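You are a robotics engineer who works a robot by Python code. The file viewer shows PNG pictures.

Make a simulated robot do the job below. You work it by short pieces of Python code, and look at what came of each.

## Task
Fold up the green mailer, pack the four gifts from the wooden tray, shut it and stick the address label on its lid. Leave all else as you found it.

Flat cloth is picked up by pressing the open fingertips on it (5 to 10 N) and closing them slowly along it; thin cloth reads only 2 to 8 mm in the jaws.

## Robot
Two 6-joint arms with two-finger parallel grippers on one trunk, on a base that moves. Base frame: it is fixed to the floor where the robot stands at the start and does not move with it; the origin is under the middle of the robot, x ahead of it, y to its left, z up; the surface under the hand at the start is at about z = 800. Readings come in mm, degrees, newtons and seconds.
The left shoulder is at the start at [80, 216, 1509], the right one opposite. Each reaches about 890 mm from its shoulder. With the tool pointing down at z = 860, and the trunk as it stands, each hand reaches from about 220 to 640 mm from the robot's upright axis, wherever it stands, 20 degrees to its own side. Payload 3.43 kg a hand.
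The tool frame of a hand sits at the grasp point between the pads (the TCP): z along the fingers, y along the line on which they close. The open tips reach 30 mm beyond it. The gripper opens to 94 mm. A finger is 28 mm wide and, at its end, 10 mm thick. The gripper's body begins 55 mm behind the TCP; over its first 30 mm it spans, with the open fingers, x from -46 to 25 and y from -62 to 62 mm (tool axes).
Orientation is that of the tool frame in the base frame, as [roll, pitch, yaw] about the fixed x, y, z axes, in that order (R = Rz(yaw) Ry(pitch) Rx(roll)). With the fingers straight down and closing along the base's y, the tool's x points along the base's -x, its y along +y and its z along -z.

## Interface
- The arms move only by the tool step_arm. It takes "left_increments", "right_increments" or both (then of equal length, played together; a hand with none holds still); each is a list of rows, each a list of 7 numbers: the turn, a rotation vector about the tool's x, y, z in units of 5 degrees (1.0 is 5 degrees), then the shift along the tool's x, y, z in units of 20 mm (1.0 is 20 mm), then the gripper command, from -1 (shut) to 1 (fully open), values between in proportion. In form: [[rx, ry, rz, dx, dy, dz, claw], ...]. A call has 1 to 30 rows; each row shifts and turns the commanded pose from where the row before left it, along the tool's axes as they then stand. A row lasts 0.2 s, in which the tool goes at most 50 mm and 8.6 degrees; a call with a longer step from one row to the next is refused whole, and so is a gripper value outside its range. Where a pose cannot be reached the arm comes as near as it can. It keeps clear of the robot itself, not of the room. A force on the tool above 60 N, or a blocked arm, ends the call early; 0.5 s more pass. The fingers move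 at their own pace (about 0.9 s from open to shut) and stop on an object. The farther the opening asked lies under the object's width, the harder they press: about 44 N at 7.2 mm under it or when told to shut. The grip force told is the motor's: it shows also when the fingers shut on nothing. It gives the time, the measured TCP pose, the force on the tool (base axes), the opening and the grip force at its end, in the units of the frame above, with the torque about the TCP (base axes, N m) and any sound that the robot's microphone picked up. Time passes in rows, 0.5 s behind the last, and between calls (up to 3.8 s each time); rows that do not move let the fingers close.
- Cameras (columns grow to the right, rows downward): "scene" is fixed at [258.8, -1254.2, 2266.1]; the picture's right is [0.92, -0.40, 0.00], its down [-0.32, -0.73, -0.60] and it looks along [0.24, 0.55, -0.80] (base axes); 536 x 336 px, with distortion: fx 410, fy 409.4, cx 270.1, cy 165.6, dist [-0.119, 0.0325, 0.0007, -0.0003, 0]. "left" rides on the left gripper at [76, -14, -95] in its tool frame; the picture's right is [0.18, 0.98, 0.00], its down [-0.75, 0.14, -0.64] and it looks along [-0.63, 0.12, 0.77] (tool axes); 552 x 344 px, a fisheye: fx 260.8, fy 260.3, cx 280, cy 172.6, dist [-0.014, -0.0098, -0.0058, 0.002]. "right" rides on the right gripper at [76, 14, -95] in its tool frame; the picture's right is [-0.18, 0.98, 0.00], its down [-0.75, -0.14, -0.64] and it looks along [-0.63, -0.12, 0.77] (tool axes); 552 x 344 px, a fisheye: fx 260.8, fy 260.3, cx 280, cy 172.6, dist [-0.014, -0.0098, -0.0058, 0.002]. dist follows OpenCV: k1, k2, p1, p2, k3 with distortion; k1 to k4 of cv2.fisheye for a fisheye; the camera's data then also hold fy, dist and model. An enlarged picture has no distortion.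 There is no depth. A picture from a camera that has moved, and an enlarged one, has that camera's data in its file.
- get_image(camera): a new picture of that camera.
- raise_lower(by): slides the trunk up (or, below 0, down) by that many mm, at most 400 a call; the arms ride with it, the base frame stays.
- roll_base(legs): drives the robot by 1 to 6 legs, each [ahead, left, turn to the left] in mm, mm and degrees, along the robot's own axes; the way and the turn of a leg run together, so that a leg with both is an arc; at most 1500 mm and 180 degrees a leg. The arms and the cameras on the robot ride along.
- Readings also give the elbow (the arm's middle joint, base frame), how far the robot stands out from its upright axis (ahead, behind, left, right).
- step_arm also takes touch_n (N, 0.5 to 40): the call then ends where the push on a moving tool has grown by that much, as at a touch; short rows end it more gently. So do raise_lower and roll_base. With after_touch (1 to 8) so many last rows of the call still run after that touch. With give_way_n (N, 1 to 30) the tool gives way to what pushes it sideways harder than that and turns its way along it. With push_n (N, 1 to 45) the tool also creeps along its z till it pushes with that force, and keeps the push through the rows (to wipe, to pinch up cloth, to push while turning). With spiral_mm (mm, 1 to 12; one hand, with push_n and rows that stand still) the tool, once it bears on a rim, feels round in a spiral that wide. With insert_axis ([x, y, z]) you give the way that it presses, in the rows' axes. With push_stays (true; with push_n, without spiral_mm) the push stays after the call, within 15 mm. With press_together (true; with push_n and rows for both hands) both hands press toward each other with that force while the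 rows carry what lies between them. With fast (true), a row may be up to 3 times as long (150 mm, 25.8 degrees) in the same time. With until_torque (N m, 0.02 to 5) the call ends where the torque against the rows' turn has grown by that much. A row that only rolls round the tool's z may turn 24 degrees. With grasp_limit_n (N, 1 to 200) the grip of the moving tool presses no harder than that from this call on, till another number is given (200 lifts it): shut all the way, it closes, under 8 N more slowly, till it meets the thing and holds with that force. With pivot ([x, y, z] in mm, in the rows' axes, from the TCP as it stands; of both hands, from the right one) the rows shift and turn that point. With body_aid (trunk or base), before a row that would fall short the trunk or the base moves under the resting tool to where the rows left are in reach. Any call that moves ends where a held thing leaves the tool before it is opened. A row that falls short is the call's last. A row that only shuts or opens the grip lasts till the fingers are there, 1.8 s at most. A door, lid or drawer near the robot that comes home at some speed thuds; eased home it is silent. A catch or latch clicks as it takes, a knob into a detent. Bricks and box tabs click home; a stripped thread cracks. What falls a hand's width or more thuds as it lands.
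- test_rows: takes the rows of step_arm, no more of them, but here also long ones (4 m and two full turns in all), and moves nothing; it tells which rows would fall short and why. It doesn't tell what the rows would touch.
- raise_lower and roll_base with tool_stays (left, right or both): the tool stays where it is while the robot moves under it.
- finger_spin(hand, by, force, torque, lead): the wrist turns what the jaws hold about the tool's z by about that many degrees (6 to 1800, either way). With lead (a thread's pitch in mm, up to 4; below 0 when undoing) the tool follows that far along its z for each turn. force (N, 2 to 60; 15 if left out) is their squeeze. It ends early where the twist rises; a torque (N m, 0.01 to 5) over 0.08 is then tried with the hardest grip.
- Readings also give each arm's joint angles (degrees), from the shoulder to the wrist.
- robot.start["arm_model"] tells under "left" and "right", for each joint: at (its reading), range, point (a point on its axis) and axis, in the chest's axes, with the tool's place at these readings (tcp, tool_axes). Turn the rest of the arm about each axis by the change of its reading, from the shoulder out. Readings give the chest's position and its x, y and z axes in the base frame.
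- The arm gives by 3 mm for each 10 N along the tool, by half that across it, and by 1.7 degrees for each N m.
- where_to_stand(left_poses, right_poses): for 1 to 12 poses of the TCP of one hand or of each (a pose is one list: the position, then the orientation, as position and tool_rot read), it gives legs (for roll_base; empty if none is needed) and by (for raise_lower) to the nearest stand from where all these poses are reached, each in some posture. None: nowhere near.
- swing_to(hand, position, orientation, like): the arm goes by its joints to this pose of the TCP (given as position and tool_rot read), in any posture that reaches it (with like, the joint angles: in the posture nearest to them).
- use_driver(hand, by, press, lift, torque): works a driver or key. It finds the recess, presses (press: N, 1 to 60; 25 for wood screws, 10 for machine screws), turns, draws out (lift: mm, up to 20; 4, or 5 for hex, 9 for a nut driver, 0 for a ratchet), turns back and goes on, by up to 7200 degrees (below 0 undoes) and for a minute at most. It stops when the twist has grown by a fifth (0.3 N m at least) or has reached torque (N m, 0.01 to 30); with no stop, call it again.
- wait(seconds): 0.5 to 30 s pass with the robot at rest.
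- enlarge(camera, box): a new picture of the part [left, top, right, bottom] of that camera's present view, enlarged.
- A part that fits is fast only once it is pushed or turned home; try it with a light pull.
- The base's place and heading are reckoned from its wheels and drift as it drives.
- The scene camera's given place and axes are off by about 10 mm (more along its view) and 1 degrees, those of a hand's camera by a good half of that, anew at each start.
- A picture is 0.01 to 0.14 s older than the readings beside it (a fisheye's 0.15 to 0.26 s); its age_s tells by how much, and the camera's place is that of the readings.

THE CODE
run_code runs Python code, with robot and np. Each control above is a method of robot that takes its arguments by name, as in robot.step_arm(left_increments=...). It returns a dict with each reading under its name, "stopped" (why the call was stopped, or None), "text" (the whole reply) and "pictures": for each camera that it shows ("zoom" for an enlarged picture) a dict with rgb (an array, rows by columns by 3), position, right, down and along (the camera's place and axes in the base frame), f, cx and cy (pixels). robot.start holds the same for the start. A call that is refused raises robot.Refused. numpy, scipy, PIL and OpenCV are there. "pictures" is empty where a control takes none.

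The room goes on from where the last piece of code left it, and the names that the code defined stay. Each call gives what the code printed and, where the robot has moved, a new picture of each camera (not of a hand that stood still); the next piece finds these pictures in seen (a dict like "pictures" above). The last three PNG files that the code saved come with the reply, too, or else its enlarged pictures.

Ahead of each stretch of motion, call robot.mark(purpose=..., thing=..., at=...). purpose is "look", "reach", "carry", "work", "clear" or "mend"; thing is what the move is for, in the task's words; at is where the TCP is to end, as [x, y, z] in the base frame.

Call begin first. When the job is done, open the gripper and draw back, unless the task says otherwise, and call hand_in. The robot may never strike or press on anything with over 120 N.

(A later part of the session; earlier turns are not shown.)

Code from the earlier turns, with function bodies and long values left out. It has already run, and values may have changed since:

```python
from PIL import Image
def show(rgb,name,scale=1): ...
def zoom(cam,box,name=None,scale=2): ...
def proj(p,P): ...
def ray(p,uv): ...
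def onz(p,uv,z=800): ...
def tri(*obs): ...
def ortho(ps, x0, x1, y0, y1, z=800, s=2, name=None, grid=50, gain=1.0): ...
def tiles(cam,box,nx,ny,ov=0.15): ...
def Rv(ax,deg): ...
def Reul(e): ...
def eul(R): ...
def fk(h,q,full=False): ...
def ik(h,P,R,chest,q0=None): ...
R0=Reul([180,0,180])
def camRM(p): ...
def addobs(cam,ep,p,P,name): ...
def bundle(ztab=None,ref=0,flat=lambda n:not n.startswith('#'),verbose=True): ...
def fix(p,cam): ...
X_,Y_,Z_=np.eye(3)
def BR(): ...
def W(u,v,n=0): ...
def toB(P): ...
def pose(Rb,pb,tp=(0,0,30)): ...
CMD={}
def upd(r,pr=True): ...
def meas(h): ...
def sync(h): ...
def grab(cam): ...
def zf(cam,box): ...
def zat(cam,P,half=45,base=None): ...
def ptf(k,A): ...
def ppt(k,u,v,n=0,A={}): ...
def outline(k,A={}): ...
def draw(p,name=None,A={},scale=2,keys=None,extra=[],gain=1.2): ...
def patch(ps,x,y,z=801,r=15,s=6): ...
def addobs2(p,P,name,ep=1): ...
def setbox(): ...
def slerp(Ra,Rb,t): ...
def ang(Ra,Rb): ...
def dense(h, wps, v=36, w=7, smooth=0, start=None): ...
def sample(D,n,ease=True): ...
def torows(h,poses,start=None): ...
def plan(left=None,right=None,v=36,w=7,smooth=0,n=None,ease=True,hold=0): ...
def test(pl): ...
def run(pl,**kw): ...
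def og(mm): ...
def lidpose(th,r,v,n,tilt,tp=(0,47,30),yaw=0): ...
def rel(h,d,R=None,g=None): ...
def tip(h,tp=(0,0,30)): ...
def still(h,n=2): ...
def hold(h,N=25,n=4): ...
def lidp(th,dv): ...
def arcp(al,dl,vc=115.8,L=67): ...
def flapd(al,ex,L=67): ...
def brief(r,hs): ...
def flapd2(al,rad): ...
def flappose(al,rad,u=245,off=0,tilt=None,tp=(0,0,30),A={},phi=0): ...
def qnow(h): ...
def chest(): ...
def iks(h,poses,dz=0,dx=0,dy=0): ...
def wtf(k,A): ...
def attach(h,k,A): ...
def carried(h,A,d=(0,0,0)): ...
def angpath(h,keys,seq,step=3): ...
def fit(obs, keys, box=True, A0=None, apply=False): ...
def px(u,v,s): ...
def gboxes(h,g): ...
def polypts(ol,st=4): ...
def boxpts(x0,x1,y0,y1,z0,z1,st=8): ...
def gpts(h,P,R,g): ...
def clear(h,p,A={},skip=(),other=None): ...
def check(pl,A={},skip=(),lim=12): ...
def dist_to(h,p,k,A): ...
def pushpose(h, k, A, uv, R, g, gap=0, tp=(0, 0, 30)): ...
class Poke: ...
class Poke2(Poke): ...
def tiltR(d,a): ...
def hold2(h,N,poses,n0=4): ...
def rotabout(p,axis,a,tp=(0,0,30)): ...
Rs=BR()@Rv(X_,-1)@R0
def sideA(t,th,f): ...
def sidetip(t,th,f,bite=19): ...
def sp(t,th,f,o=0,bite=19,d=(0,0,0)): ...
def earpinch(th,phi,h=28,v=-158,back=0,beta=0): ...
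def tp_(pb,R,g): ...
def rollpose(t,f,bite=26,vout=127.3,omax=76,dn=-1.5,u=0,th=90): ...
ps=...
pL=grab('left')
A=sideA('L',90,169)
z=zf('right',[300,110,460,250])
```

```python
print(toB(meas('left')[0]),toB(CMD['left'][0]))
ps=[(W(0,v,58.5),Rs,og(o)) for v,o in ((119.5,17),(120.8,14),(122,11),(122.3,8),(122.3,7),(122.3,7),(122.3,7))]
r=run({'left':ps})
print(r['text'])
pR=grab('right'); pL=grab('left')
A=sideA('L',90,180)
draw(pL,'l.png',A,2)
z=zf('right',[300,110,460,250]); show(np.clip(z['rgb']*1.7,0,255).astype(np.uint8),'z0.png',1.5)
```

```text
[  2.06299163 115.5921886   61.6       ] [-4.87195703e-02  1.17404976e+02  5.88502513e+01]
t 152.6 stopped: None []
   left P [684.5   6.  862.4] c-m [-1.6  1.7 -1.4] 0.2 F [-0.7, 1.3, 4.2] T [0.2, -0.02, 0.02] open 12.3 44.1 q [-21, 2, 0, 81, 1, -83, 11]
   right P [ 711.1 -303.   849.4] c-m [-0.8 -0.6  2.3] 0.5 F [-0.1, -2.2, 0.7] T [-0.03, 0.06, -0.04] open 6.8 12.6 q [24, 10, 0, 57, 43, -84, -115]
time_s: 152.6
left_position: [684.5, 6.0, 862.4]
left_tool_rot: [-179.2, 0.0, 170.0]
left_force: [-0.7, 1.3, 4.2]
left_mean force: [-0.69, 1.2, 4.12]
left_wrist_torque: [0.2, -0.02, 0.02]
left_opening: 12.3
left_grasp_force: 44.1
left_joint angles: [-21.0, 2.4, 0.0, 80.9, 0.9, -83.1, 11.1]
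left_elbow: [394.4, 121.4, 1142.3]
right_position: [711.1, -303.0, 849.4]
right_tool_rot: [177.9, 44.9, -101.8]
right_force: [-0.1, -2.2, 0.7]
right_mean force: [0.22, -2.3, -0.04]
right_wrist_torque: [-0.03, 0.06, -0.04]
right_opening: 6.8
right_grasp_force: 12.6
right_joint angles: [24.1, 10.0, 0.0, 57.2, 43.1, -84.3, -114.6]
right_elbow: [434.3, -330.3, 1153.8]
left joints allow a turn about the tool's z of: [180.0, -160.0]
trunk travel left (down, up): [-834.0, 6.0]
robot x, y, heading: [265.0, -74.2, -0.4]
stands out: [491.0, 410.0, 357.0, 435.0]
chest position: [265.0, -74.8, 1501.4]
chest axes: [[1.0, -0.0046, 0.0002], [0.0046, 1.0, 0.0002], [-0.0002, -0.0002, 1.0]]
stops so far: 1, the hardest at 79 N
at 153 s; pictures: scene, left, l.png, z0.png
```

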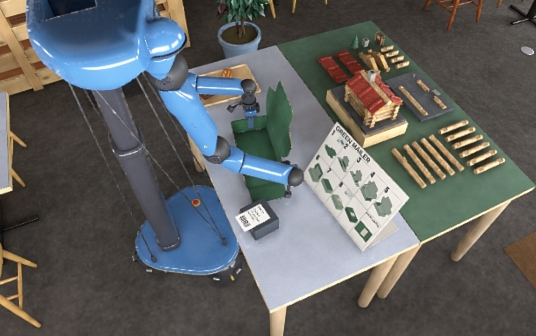

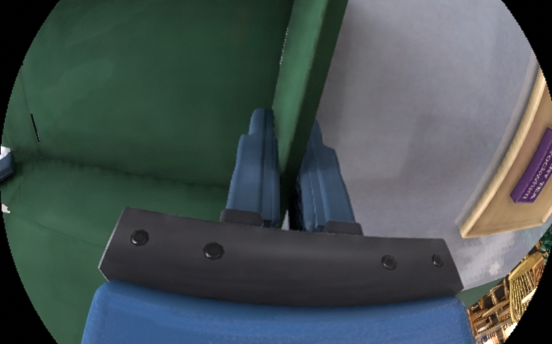

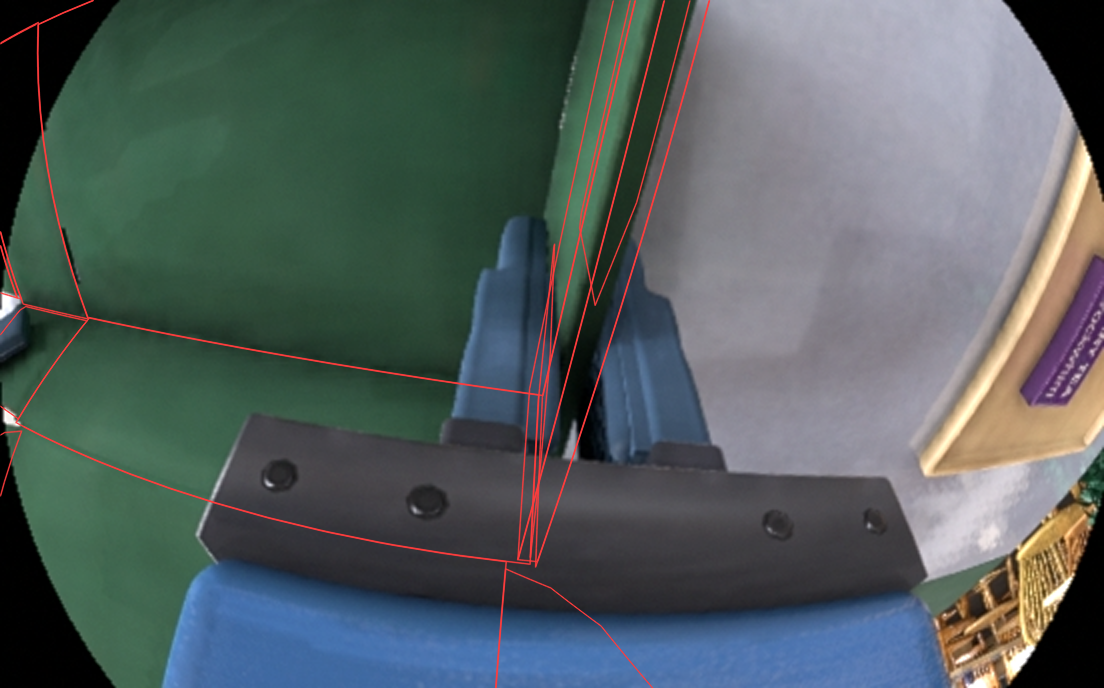

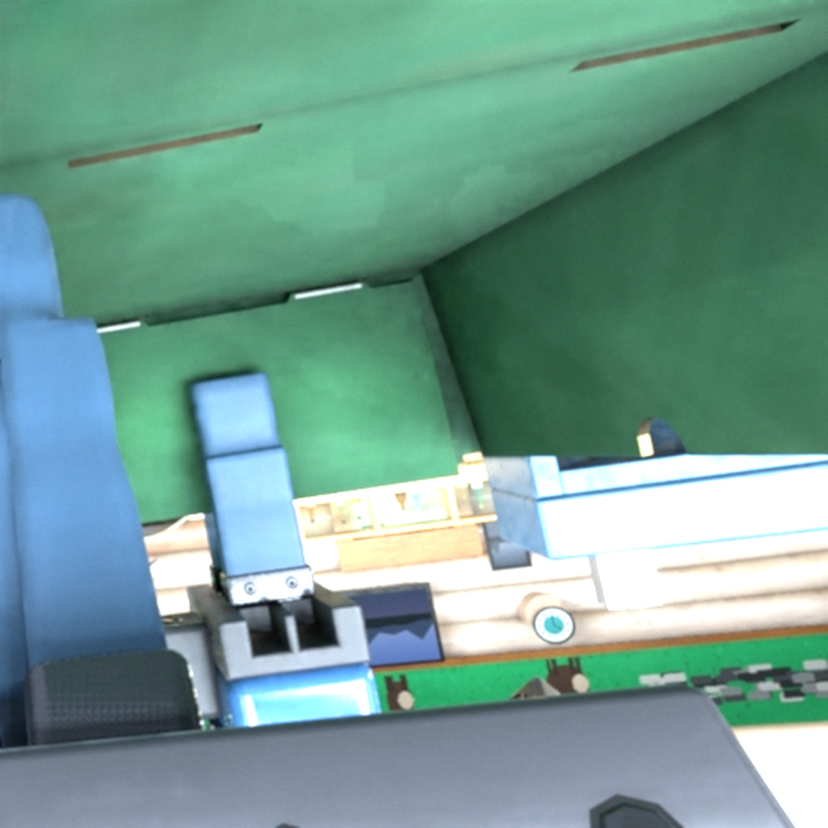

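```python
z=zf('right',[345,145,405,185]); show(np.clip(z['rgb']*1.7,0,255).astype(np.uint8),'z0.png',1.6); zR=z
z=zf('left',[245,0,365,110]); show(np.clip(z['rgb']*2.0,0,255).astype(np.uint8),'z1.png',1.6); zL=z
draw(zL,'z2.png',sideA('L',90,180),1.6,gain=2,extra=[[W(-57,117.4,0),W(-27,117.4,0),W(-27,120,0),W(-57,120,0)]])
```

```text
at 153 s; pictures: z0.png, z1.png, z2.png
```

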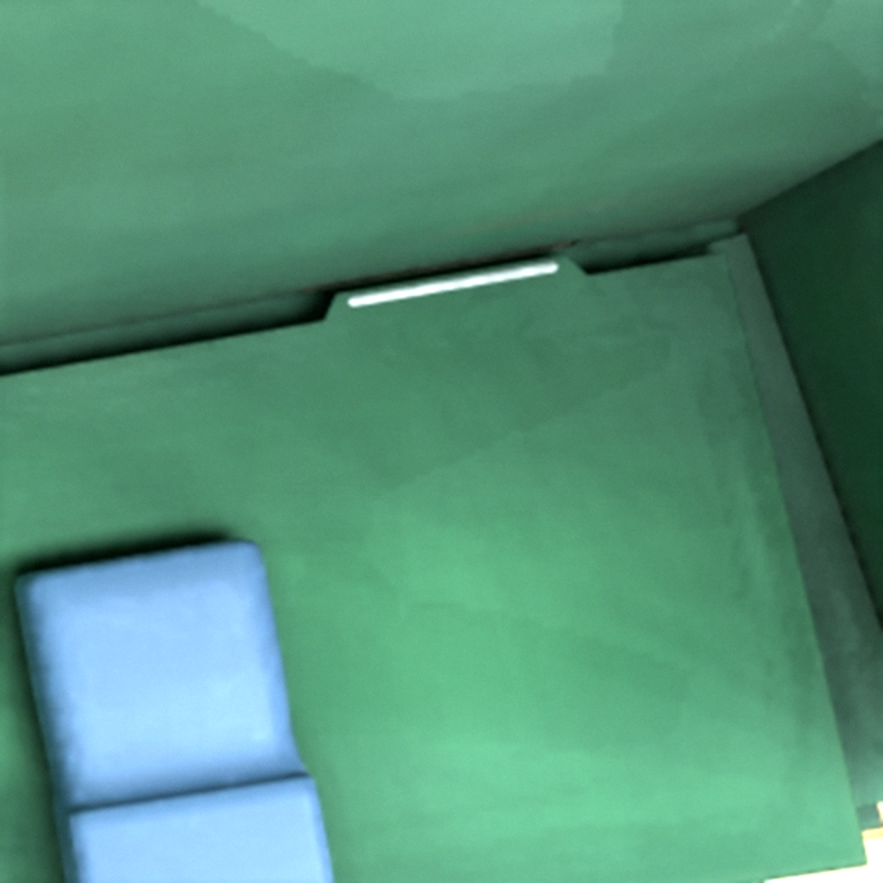

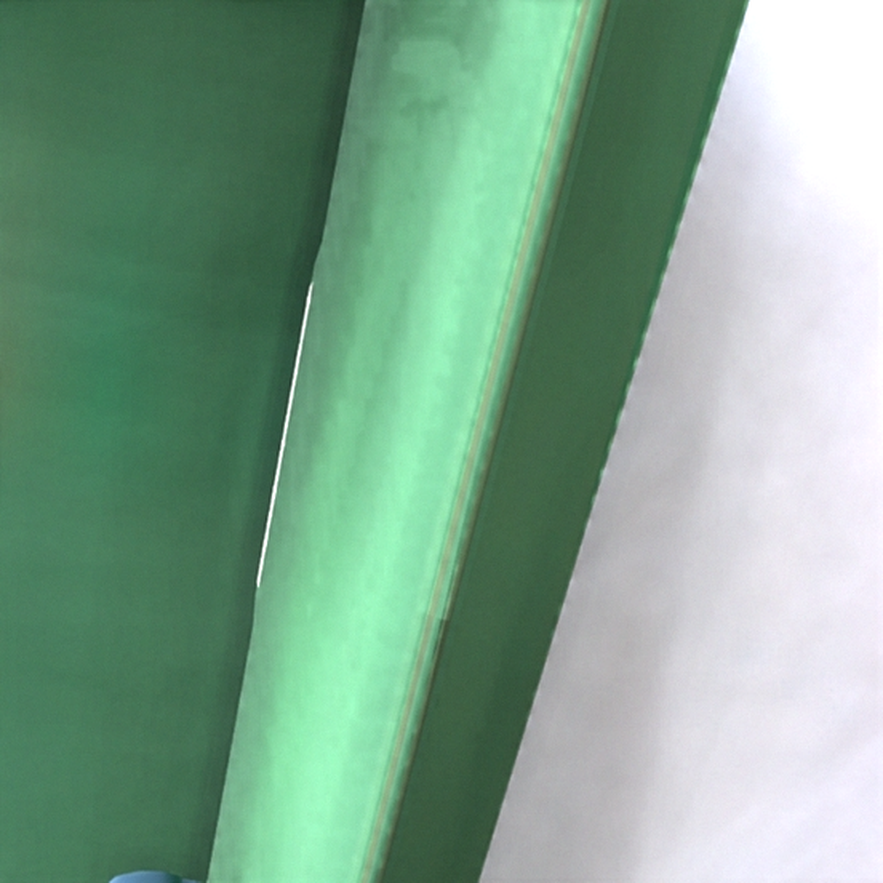

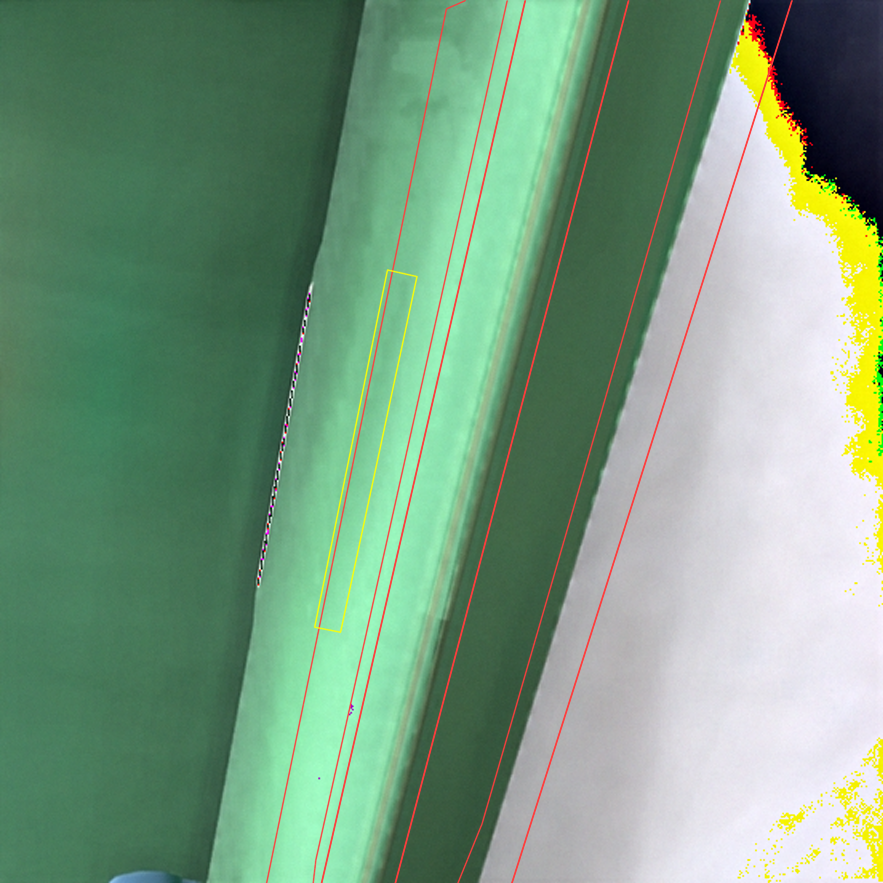

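```python
z=zf('left',[225,90,345,235]); show(np.clip(z['rgb']*2.2,0,255).astype(np.uint8),'z1.png',1.8)
z=zf('right',[320,170,420,240]); show(np.clip(z['rgb']*1.3,0,255).astype(np.uint8),'z0.png',1.8)
# tab end and wall corners seen by both cameras
a=tri((zR,px(558,265,1.6)),(zL,px(311,283,1.6))); b=tri((zR,px(348,302,1.6)),(zL,px(259,587,1.6)))
print(toB(a[0]).round(1),a[1],toB(b[0]).round(1),b[1])
for q in ((575,243),(320,290),(740,215),(862,862)):
    o,d=ray(zR,px(*q,1.6)); ob=toB(o); db=BR().T@d
    print(q,(ob+db*(118.7-ob[1])/db[1]).round(1))
print(ob)
```

```text
[-5.56e+01  1.11e+02  1.00e-01] [0.8, 0.8] [-30.6 111.2   0.3] [0.8, 0.8]
(575, 243) [-61.4 118.7  -3.3]
(320, 290) [-30.2 118.7  -3. ]
(740, 215) [-81.2 118.7  -3.2]
(862, 862) [-79.1 118.7  77.1]
[  70.35439489 -302.62823363   51.13540793]
at 153 s; pictures: z1.png, z0.png
```

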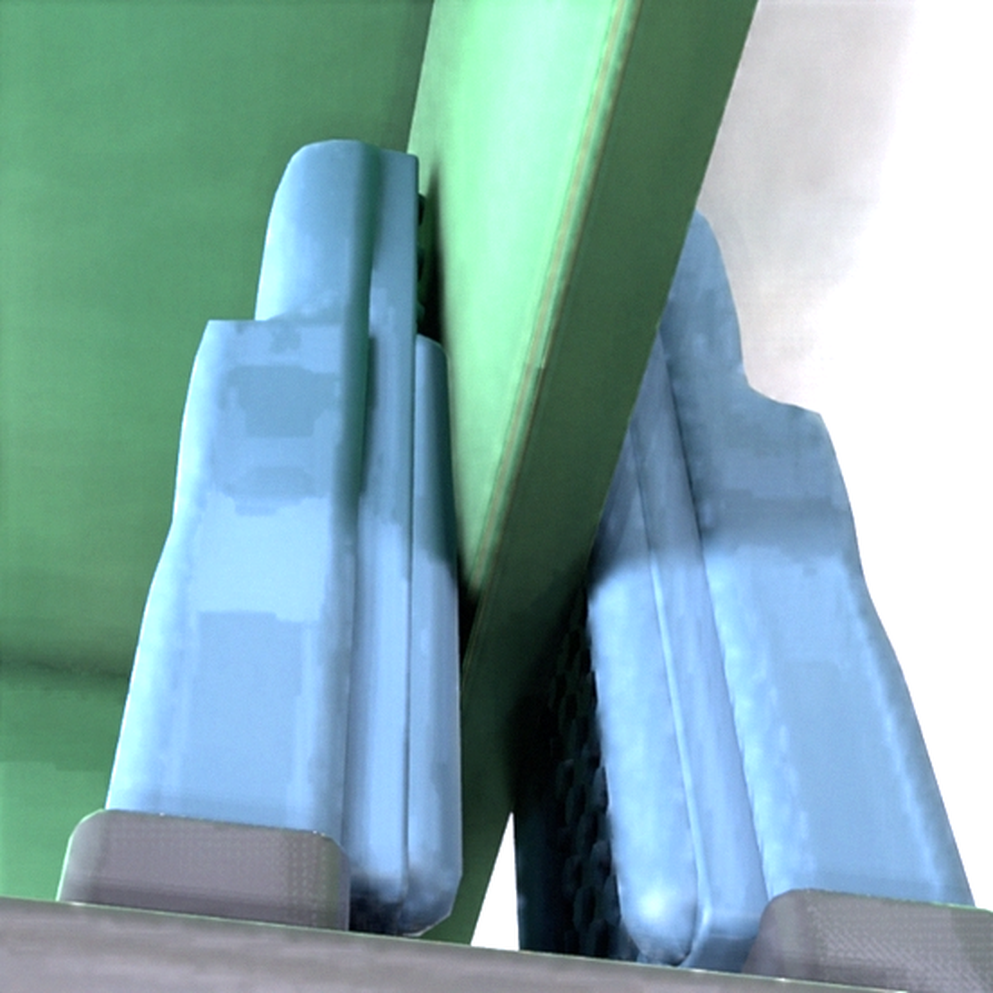

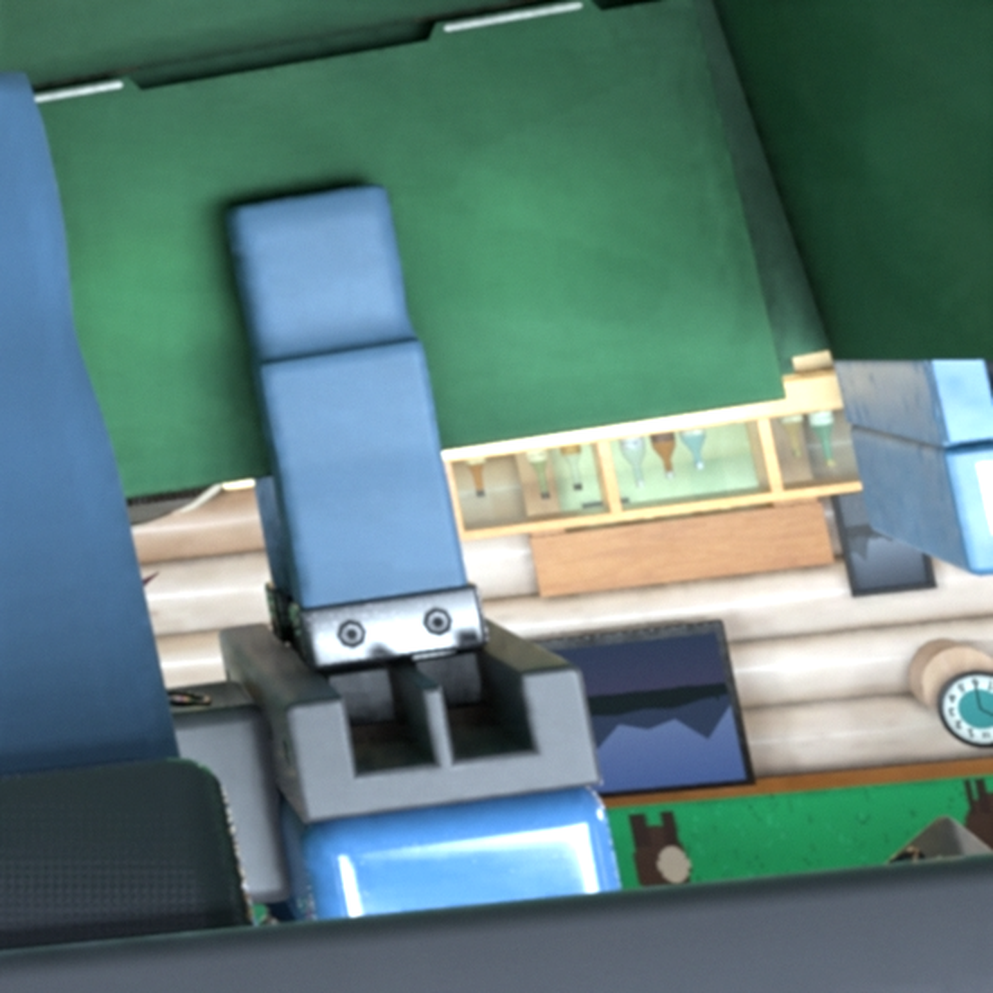

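```python
z1=zf('left',[10,90,70,160]); show(np.clip(z1['rgb']*2.5,0,255).astype(np.uint8),'z1.png',1.5)
z0=zf('right',[305,80,465,135]); show(np.clip(z0['rgb']*1.5,0,255).astype(np.uint8),'z0.png',1.5)
sl=[[W(u0,-117.4,0),W(u1,-117.4,0),W(u1,-120,0),W(u0,-120,0)] for u0,u1 in((-58,-26.6),(26.6,58))]
a=draw(z1,None,sideA('L',90,180),1.5,gain=2.2,extra=sl); b=draw(z0,None,sideA('L',90,180),1.5,gain=1.4,extra=sl)
Image.fromarray(np.hstack([a,b])).save('z2.png')
```

```text
at 153 s; pictures: z1.png, z0.png, z2.png
```

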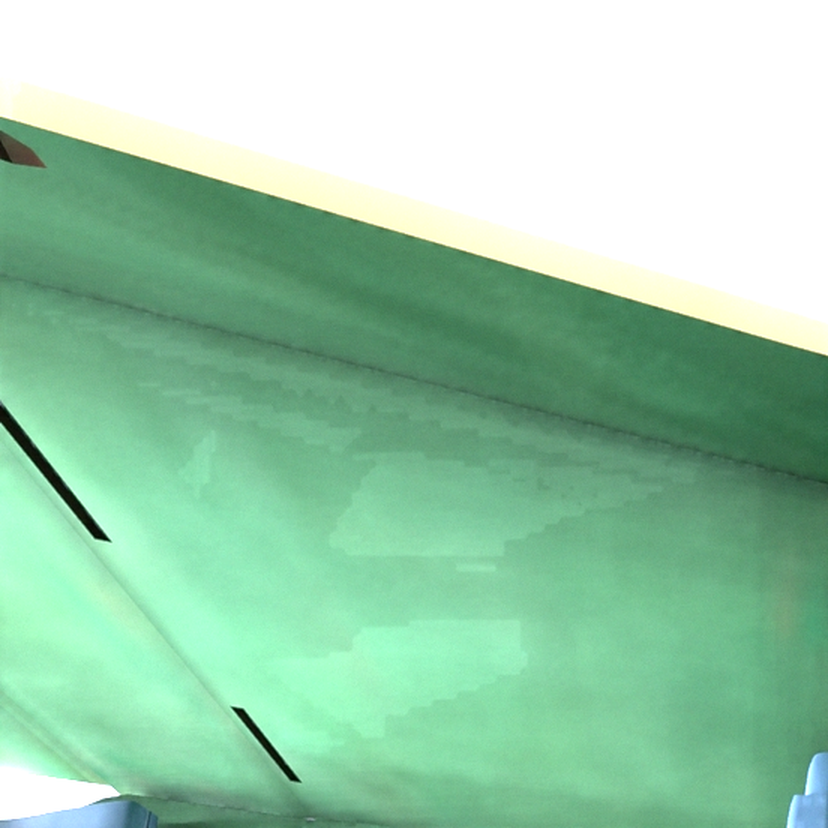

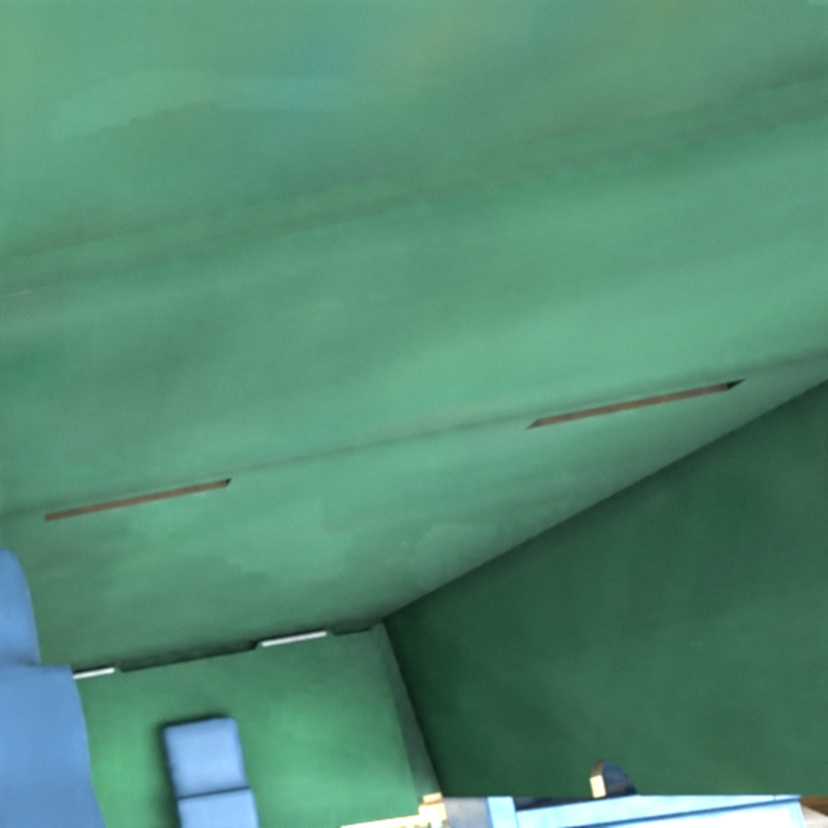

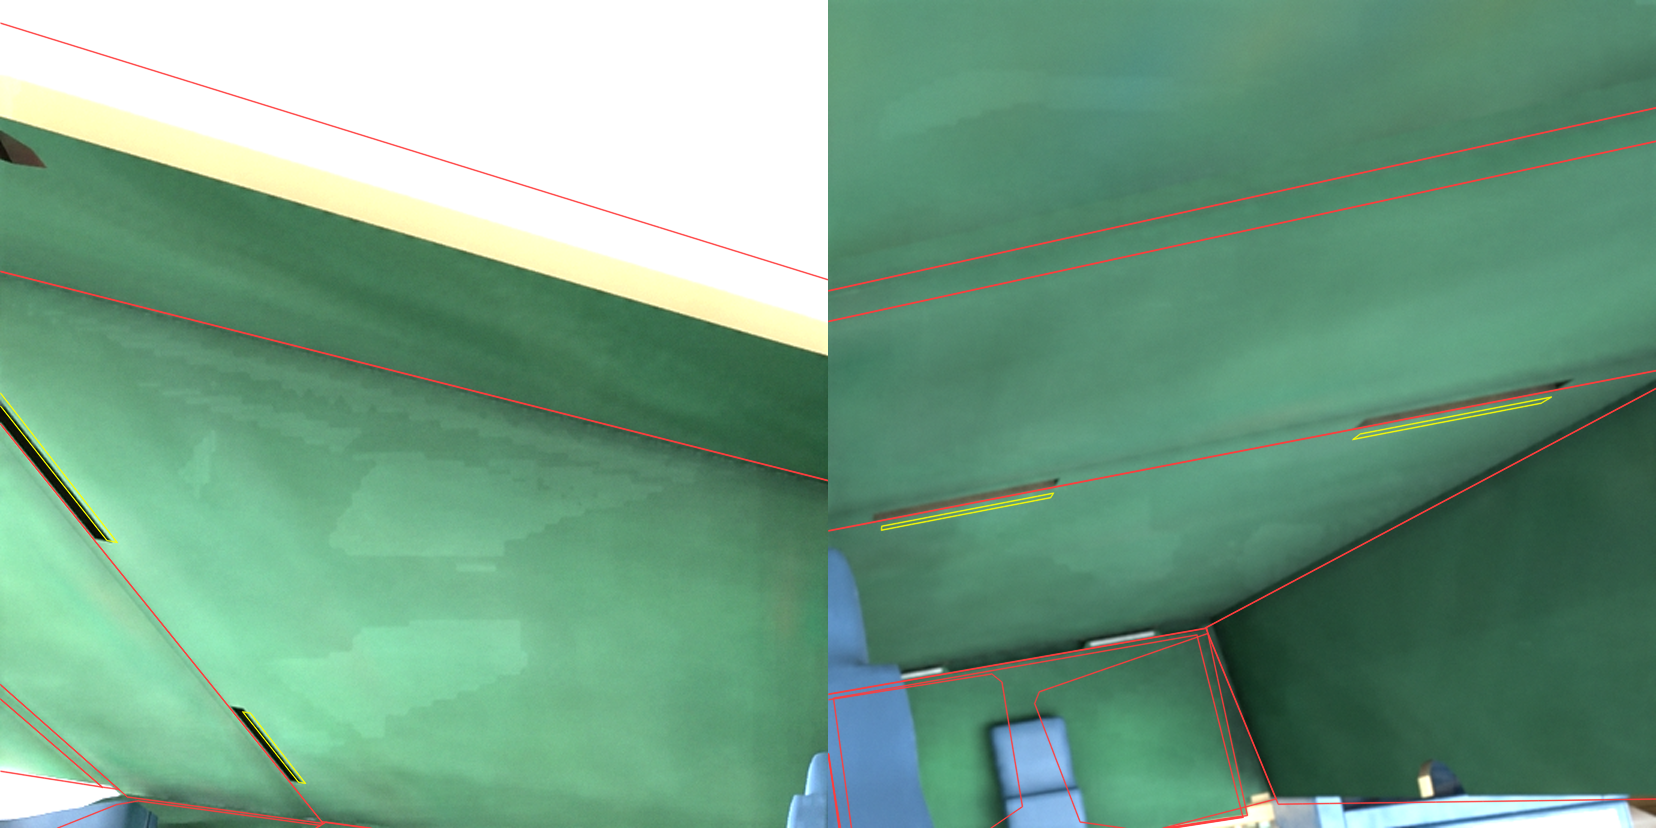

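```python
def onn(p,uv,n):
    o,d=ray(p,uv); ob=toB(o); db=BR().T@d; return (ob+db*(n-ob[2])/db[2]).round(1)
for nm,q,ns in (('edge',(250,640),(2,5)),('innertop',(418,640),(78,81)),('tan',(427,640),(79,82)),('ridge0',(440,640),(79,82)),('outer',(551,640),(76,79))):
    print(nm,[onn(zL,px(*q,1.6),n) for n in ns])
print(toB(zL['position']))
a=tri((z1,px(100,540,1.5)),(z0,px(530,427,1.5))); print(toB(a[0]),a[1])
a=tri((z1,px(238,707,1.5)),(z0,px(229,483,1.5))); print(toB(a[0]),a[1])
z=zf('left',[320,0,380,40]); show(np.clip(z['rgb']*1.8,0,255).astype(np.uint8),'z1.png',1.6)
z=zf('right',[385,180,425,215]); show(np.clip(z['rgb']*1.2,0,255).astype(np.uint8),'z0.png',1.6)
z=zf('scene',[232,105,272,135]); show(np.clip(z['rgb']*1.5,0,255).astype(np.uint8),'z2.png',1.6)
```

```text
edge [array([-25.2, 111.4,   2. ]), array([-26.1, 111.2,   5. ])]
innertop [array([-50.1, 115.6,  78. ]), array([-51. , 115.2,  81. ])]
tan [array([-50.5, 115.9,  79. ]), array([-51.3, 115.4,  82. ])]
ridge0 [array([-50.6, 116.5,  79. ]), array([-51.4, 116. ,  82. ])]
outer [array([-50.8, 122.4,  76. ]), array([-51.6, 121.7,  79. ])]
[-71.76957102 103.93331205 153.27192676]
[ -25.78391788 -122.31006964   -0.46856802] [0.4, 0.4]
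[  25.83371224 -121.93983314   -1.11952609] [0.2, 0.2]
at 153 s; pictures: z1.png, z0.png, z2.png
```

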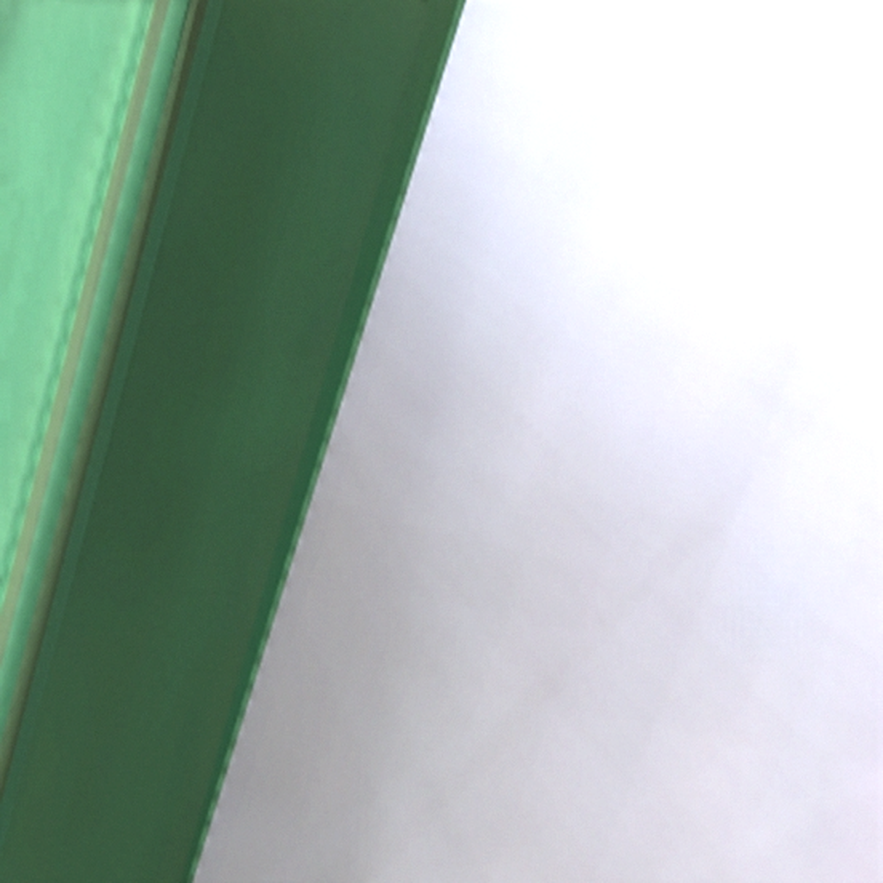

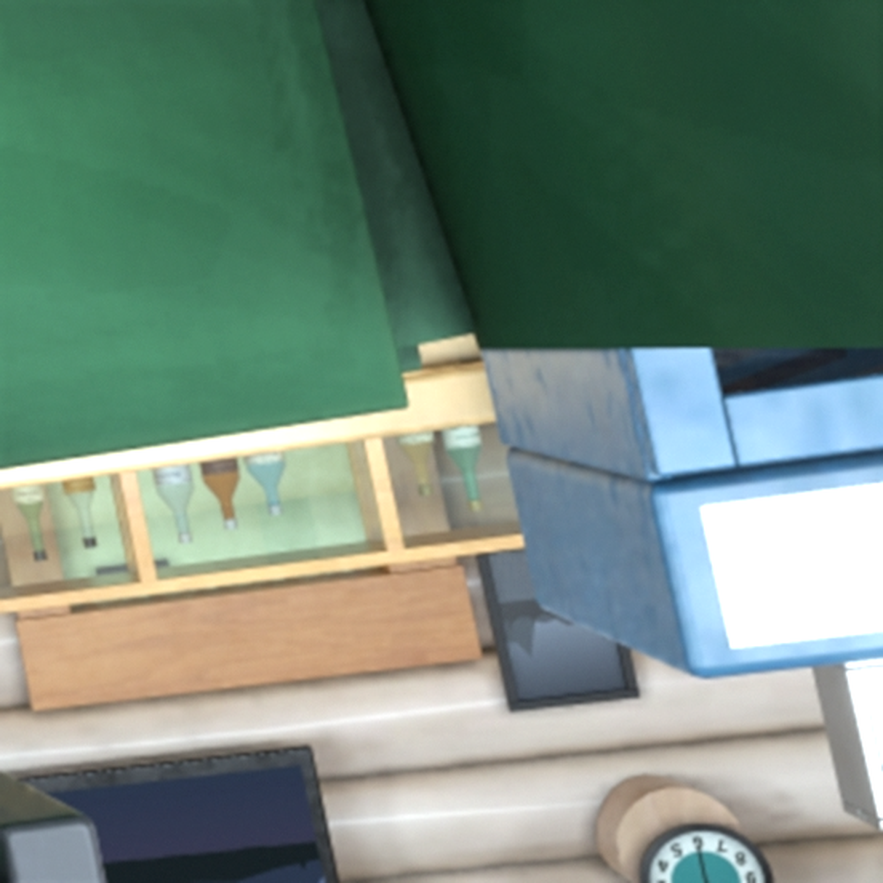

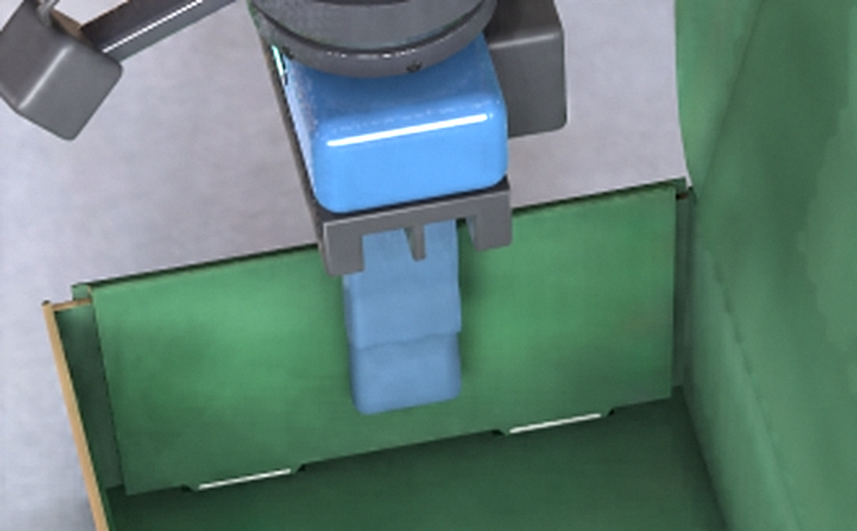

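```python
robot.mark(purpose='work',thing='left side wall of the green mailer: press its tabs home',at=W(0,121.5,33).round().tolist())
ps=[(W(0,v,n),Rs,og(o)) for v,n,o in ((122,58.5,18),(121.5,57,18),(121,50,18),(121,42,18),(121,35,18),(121,32.5,18),(121.5,32.5,12),(122,32.5,6),(122,32.5,5),(122,32.5,5),(122,32.5,5))]
r=run({'left':ps})
z=zf('right',[345,145,405,185]); show(np.clip(z['rgb']*1.7,0,255).astype(np.uint8),'z0.png',1.4); zR=z
z=zf('left',[245,0,365,110]); show(np.clip(z['rgb']*2.0,0,255).astype(np.uint8),'z1.png',1.4); zL=z
z=zf('scene',[232,105,272,135]); show(np.clip(z['rgb']*1.5,0,255).astype(np.uint8),'z2.png',1.6)
```

```text
t 156.3 stopped: None []
   left P [684.1   7.1 837.1] c-m [-1.3  0.3 -2.1] 0.9 F [-1.1, 2.2, 6.2] T [0.52, -0.01, 0.01] open 12.3 38.3 q [-21, 4, 0, 75, 0, -78, 11]
   right P [ 711.1 -303.1  849.7] c-m [-0.8 -0.5  2. ] 0.5 F [0.7, -2.9, 2.2] T [-0.01, 0.06, -0.06] open 6.8 12.3 q [24, 10, 0, 57, 43, -84, -115]
at 156 s; pictures: scene, left, z0.png, z1.png, z2.png
```

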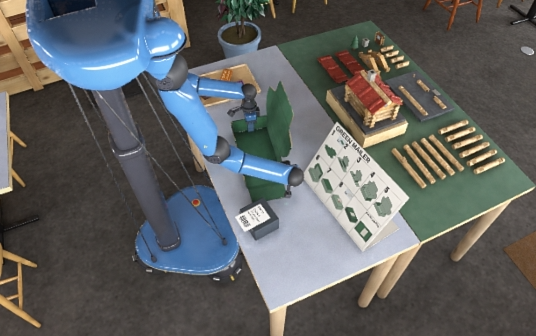

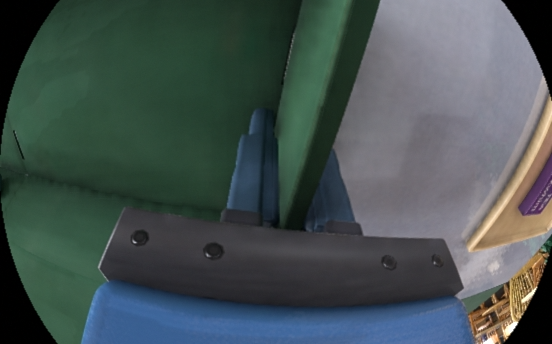

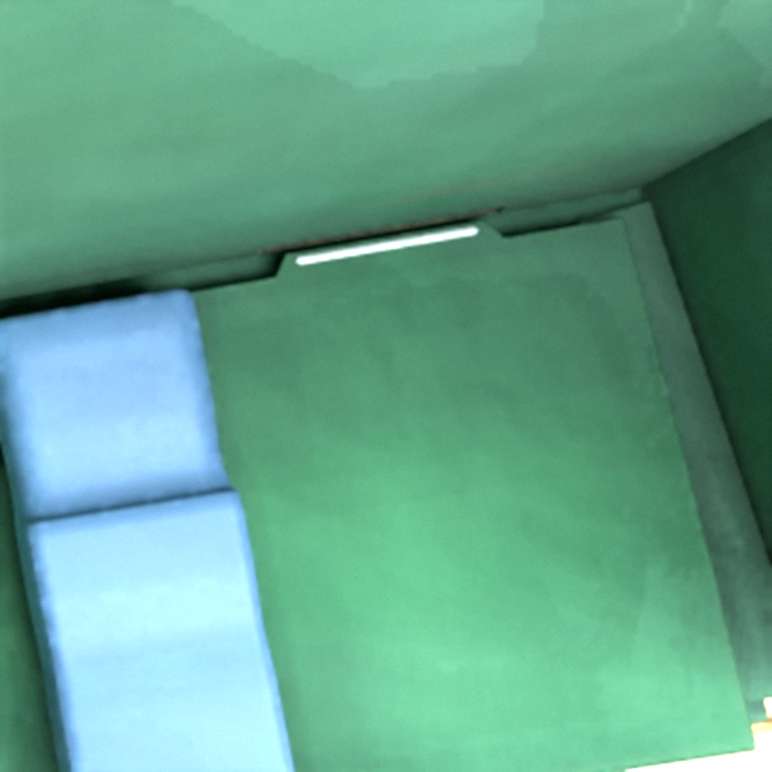

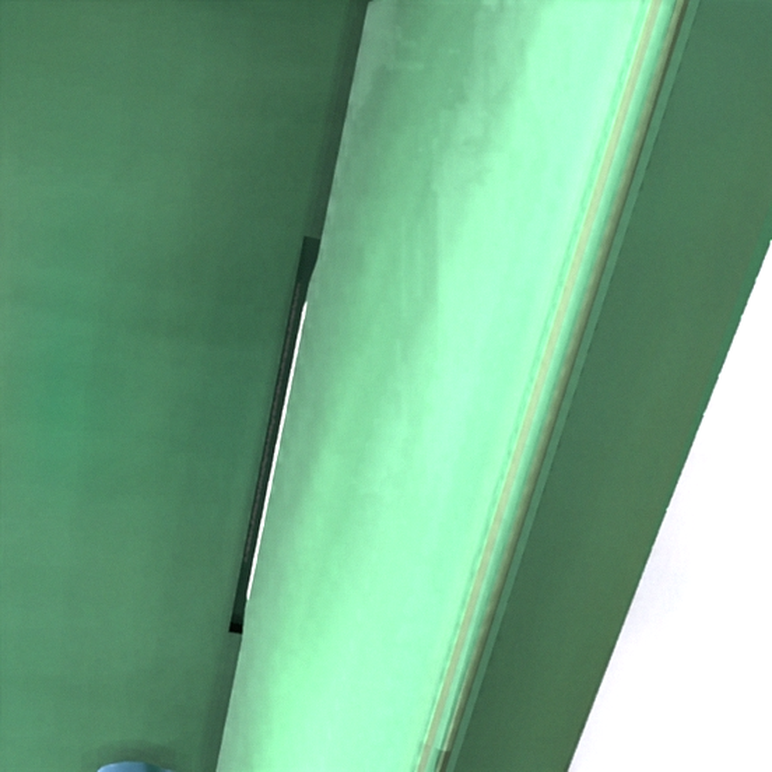

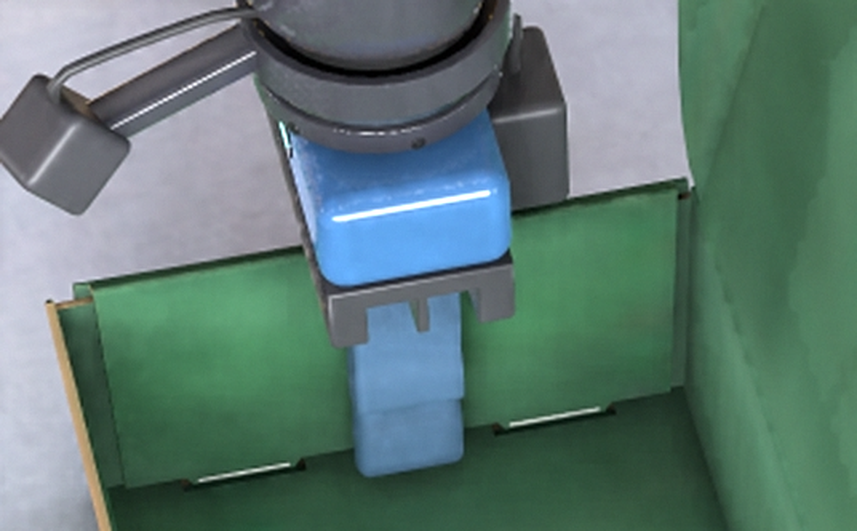

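```python
def lean(u,v,n,p,g,roll=0):
    R=BR()@Rv(Y_,-p)@Rv(X_,roll)@R0; return (W(u,v,n)-R@[0,0,30],R,g)
print((BR().T@lean(0,0,0,22,0)[1]).round(2),(BR().T@Rs).round(3))
ps=[lean(18*t,121.3,3+10.5*t,22*t,og(15.5)) for t in (0,0.12,0.35,0.6,0.85,1,1)]
A=sideA('L',90,180); check({'left':ps},A,skip=('outL','inL','earFL','earBL'),lim=25); test({'left':ps})
print([clear('left',lean(18,121.3,n,22,og(12)),A,skip=('outL','inL','earFL','earBL'))[:3] for n in (13.5,8)])
```

```text
[[-0.93  0.    0.37]
 [ 0.    1.    0.  ]
 [-0.37  0.   -0.93]] [[-1.    -0.004  0.   ]
 [-0.004  1.    -0.017]
 [-0.    -0.017 -1.   ]]
left 7 rows; near: {'ridgeL': (0.7, 'finger', 0), 'floor': (3.0, 'tip', 0), 'table': (5.5, '', 0), 'front': (13.7, 'cam', 5)}
7 rows: every row is in reach
[[(-1.0, 'ridgeL', 'finger'), (8.3, 'floor', 'tip'), (10.8, 'table', '')], [(-2.3, 'ridgeL', 'rail'), (2.9, 'floor', 'tip'), (5.3, 'table', '')]]
at 156 s; pictures: scene
```

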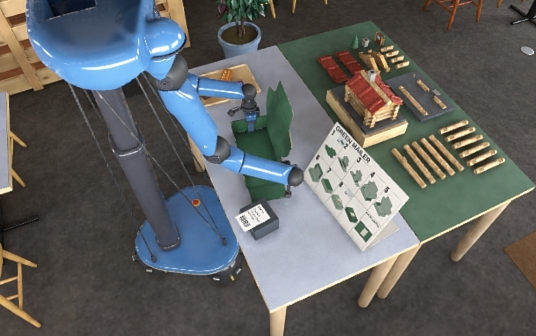

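```python
ps=[lean(18*t,121.5,3+11*t,22*t,og(o)) for t,o in ((0,15.5),(0.12,15.5),(0.35,15.5),(0.6,15.5),(0.85,15.5),(1,8),(1,5),(1,5))]
r=run({'left':ps},grasp_limit_n=14)
z=zf('scene',[232,105,272,135]); show(np.clip(z['rgb']*1.5,0,255).astype(np.uint8),'z3.png',1.6)
print(toB(tip('left')))
ps=[lean(18,121.5,n,22,og(5)) for n in (12,10,8,6,4,2,2,2)]
r=run({'left':ps},touch_n=26)
print(toB(tip('left')))
z=zf('right',[345,145,405,185]); show(np.clip(z['rgb']*1.7,0,255).astype(np.uint8),'z0.png',1.4); zR=z
z=zf('scene',[232,105,272,135]); show(np.clip(z['rgb']*1.5,0,255).astype(np.uint8),'z2.png',1.6)
```

```text
t 159.5 stopped: None []
   left P [688.3   5.9 843.6] c-m [ 1.1 -0.2  0.7] 0.6 F [-0.3, 6.1, 0.0] T [0.08, 0.2, -0.04] open 14.0 11.5 q [-24, -7, 0, 85, -6, -57, 16]
   right P [ 712.3 -305.9  848.8] c-m [-2.   2.3  2.9] 0.5 F [1.0, -5.8, 1.7] T [-0.01, 0.05, -0.11] open 6.8 12.4 q [24, 10, 0, 57, 43, -84, -115]
[ 16.7617767  121.46079548  13.22606531]
t 161.4 stopped: None []
   left P [691.4   5.7 841.3] c-m [-2. -0. -9.] 0.5 F [-2.0, 11.0, 19.3] T [-0.06, 0.35, -0.18] open 13.4 10.8 q [-24, -7, 0, 84, -6, -56, 16]
   right P [ 710.2 -304.3  850.3] c-m [0.1 0.7 1.4] 0.8 F [2.3, -7.6, -0.8] T [-0.07, 0.14, -0.17] open 6.9 12.5 q [24, 10, 0, 57, 43, -84, -114]
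[ 20.04194422 121.7455651   11.00418341]
at 161 s; pictures: scene, left, z3.png, z0.png, z2.png
```

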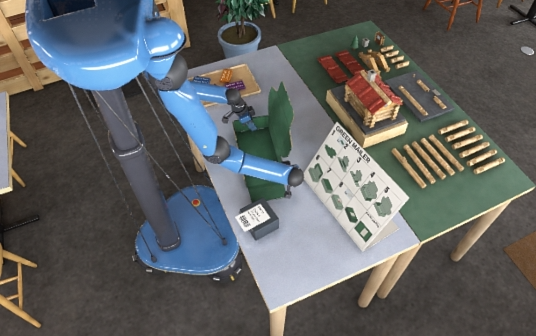

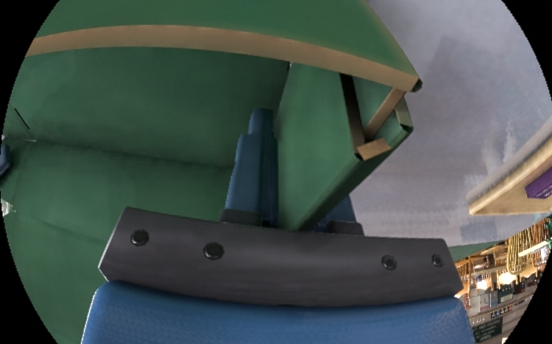

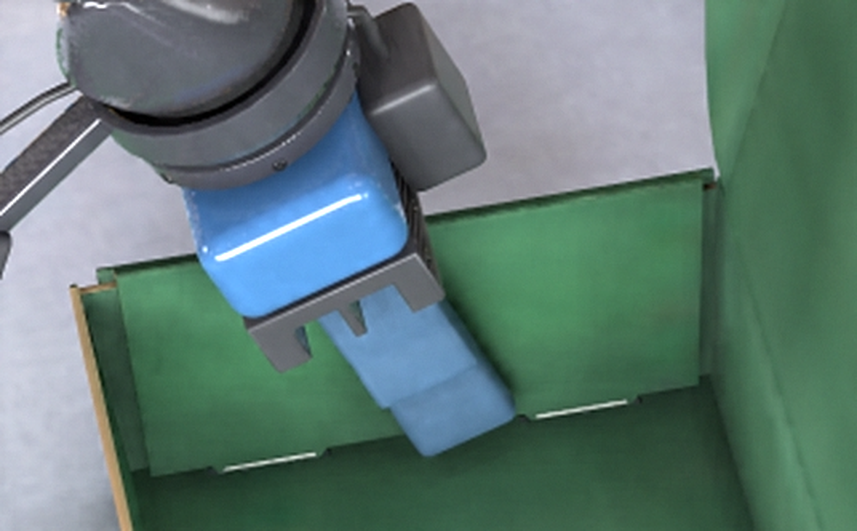

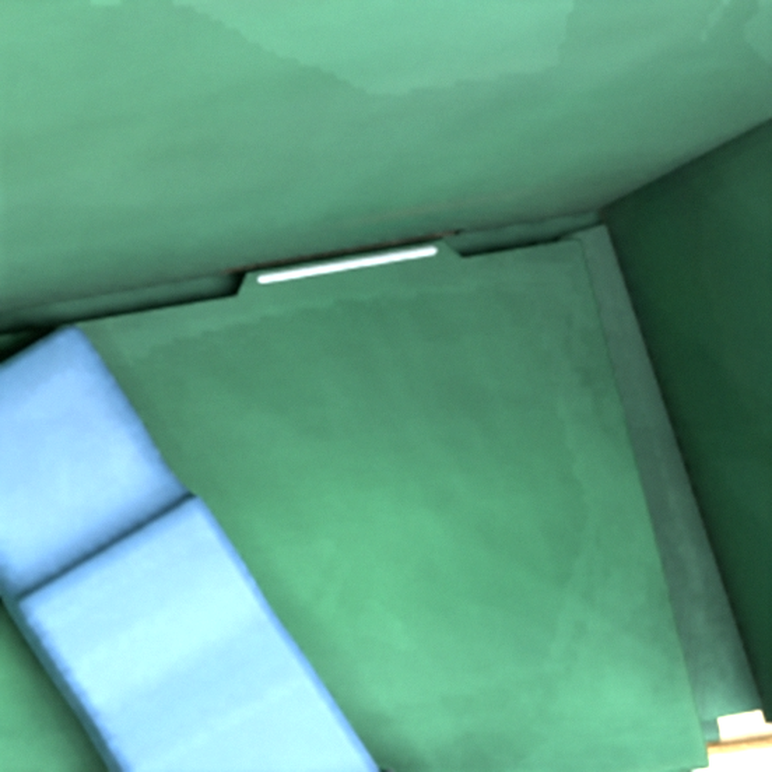

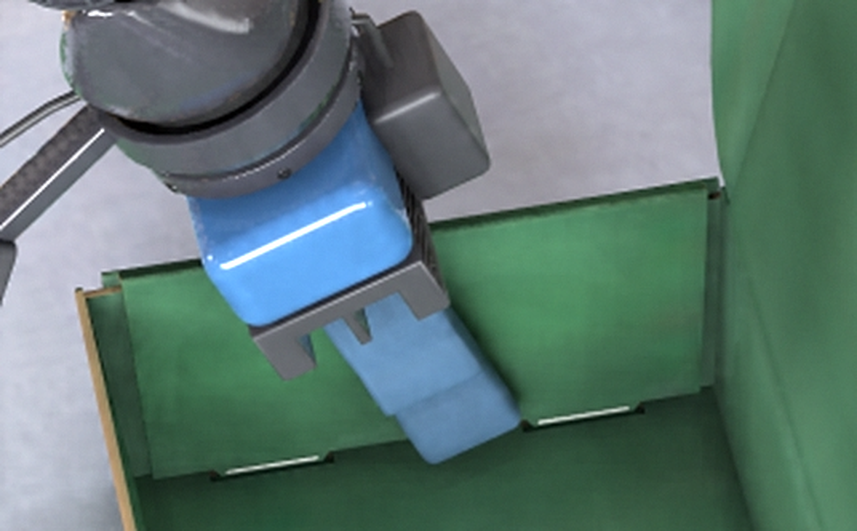

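```python
zA=zf('left',[325,55,435,175]); show(np.clip(zA['rgb']*1.8,0,255).astype(np.uint8),'z1.png',1.8)
zB=zf('left',[262,50,312,115]); show(np.clip(zB['rgb']*2.5,0,255).astype(np.uint8),'z2.png',1.6)
zC=zf('right',[355,150,385,170]); show(np.clip(zC['rgb']*1.8,0,255).astype(np.uint8),'z0.png',1.6)
print(toB(zA['position']))
```

```text
[-93.84076359 105.96781466  97.51507431]
at 161 s; pictures: z1.png, z2.png, z0.png
```

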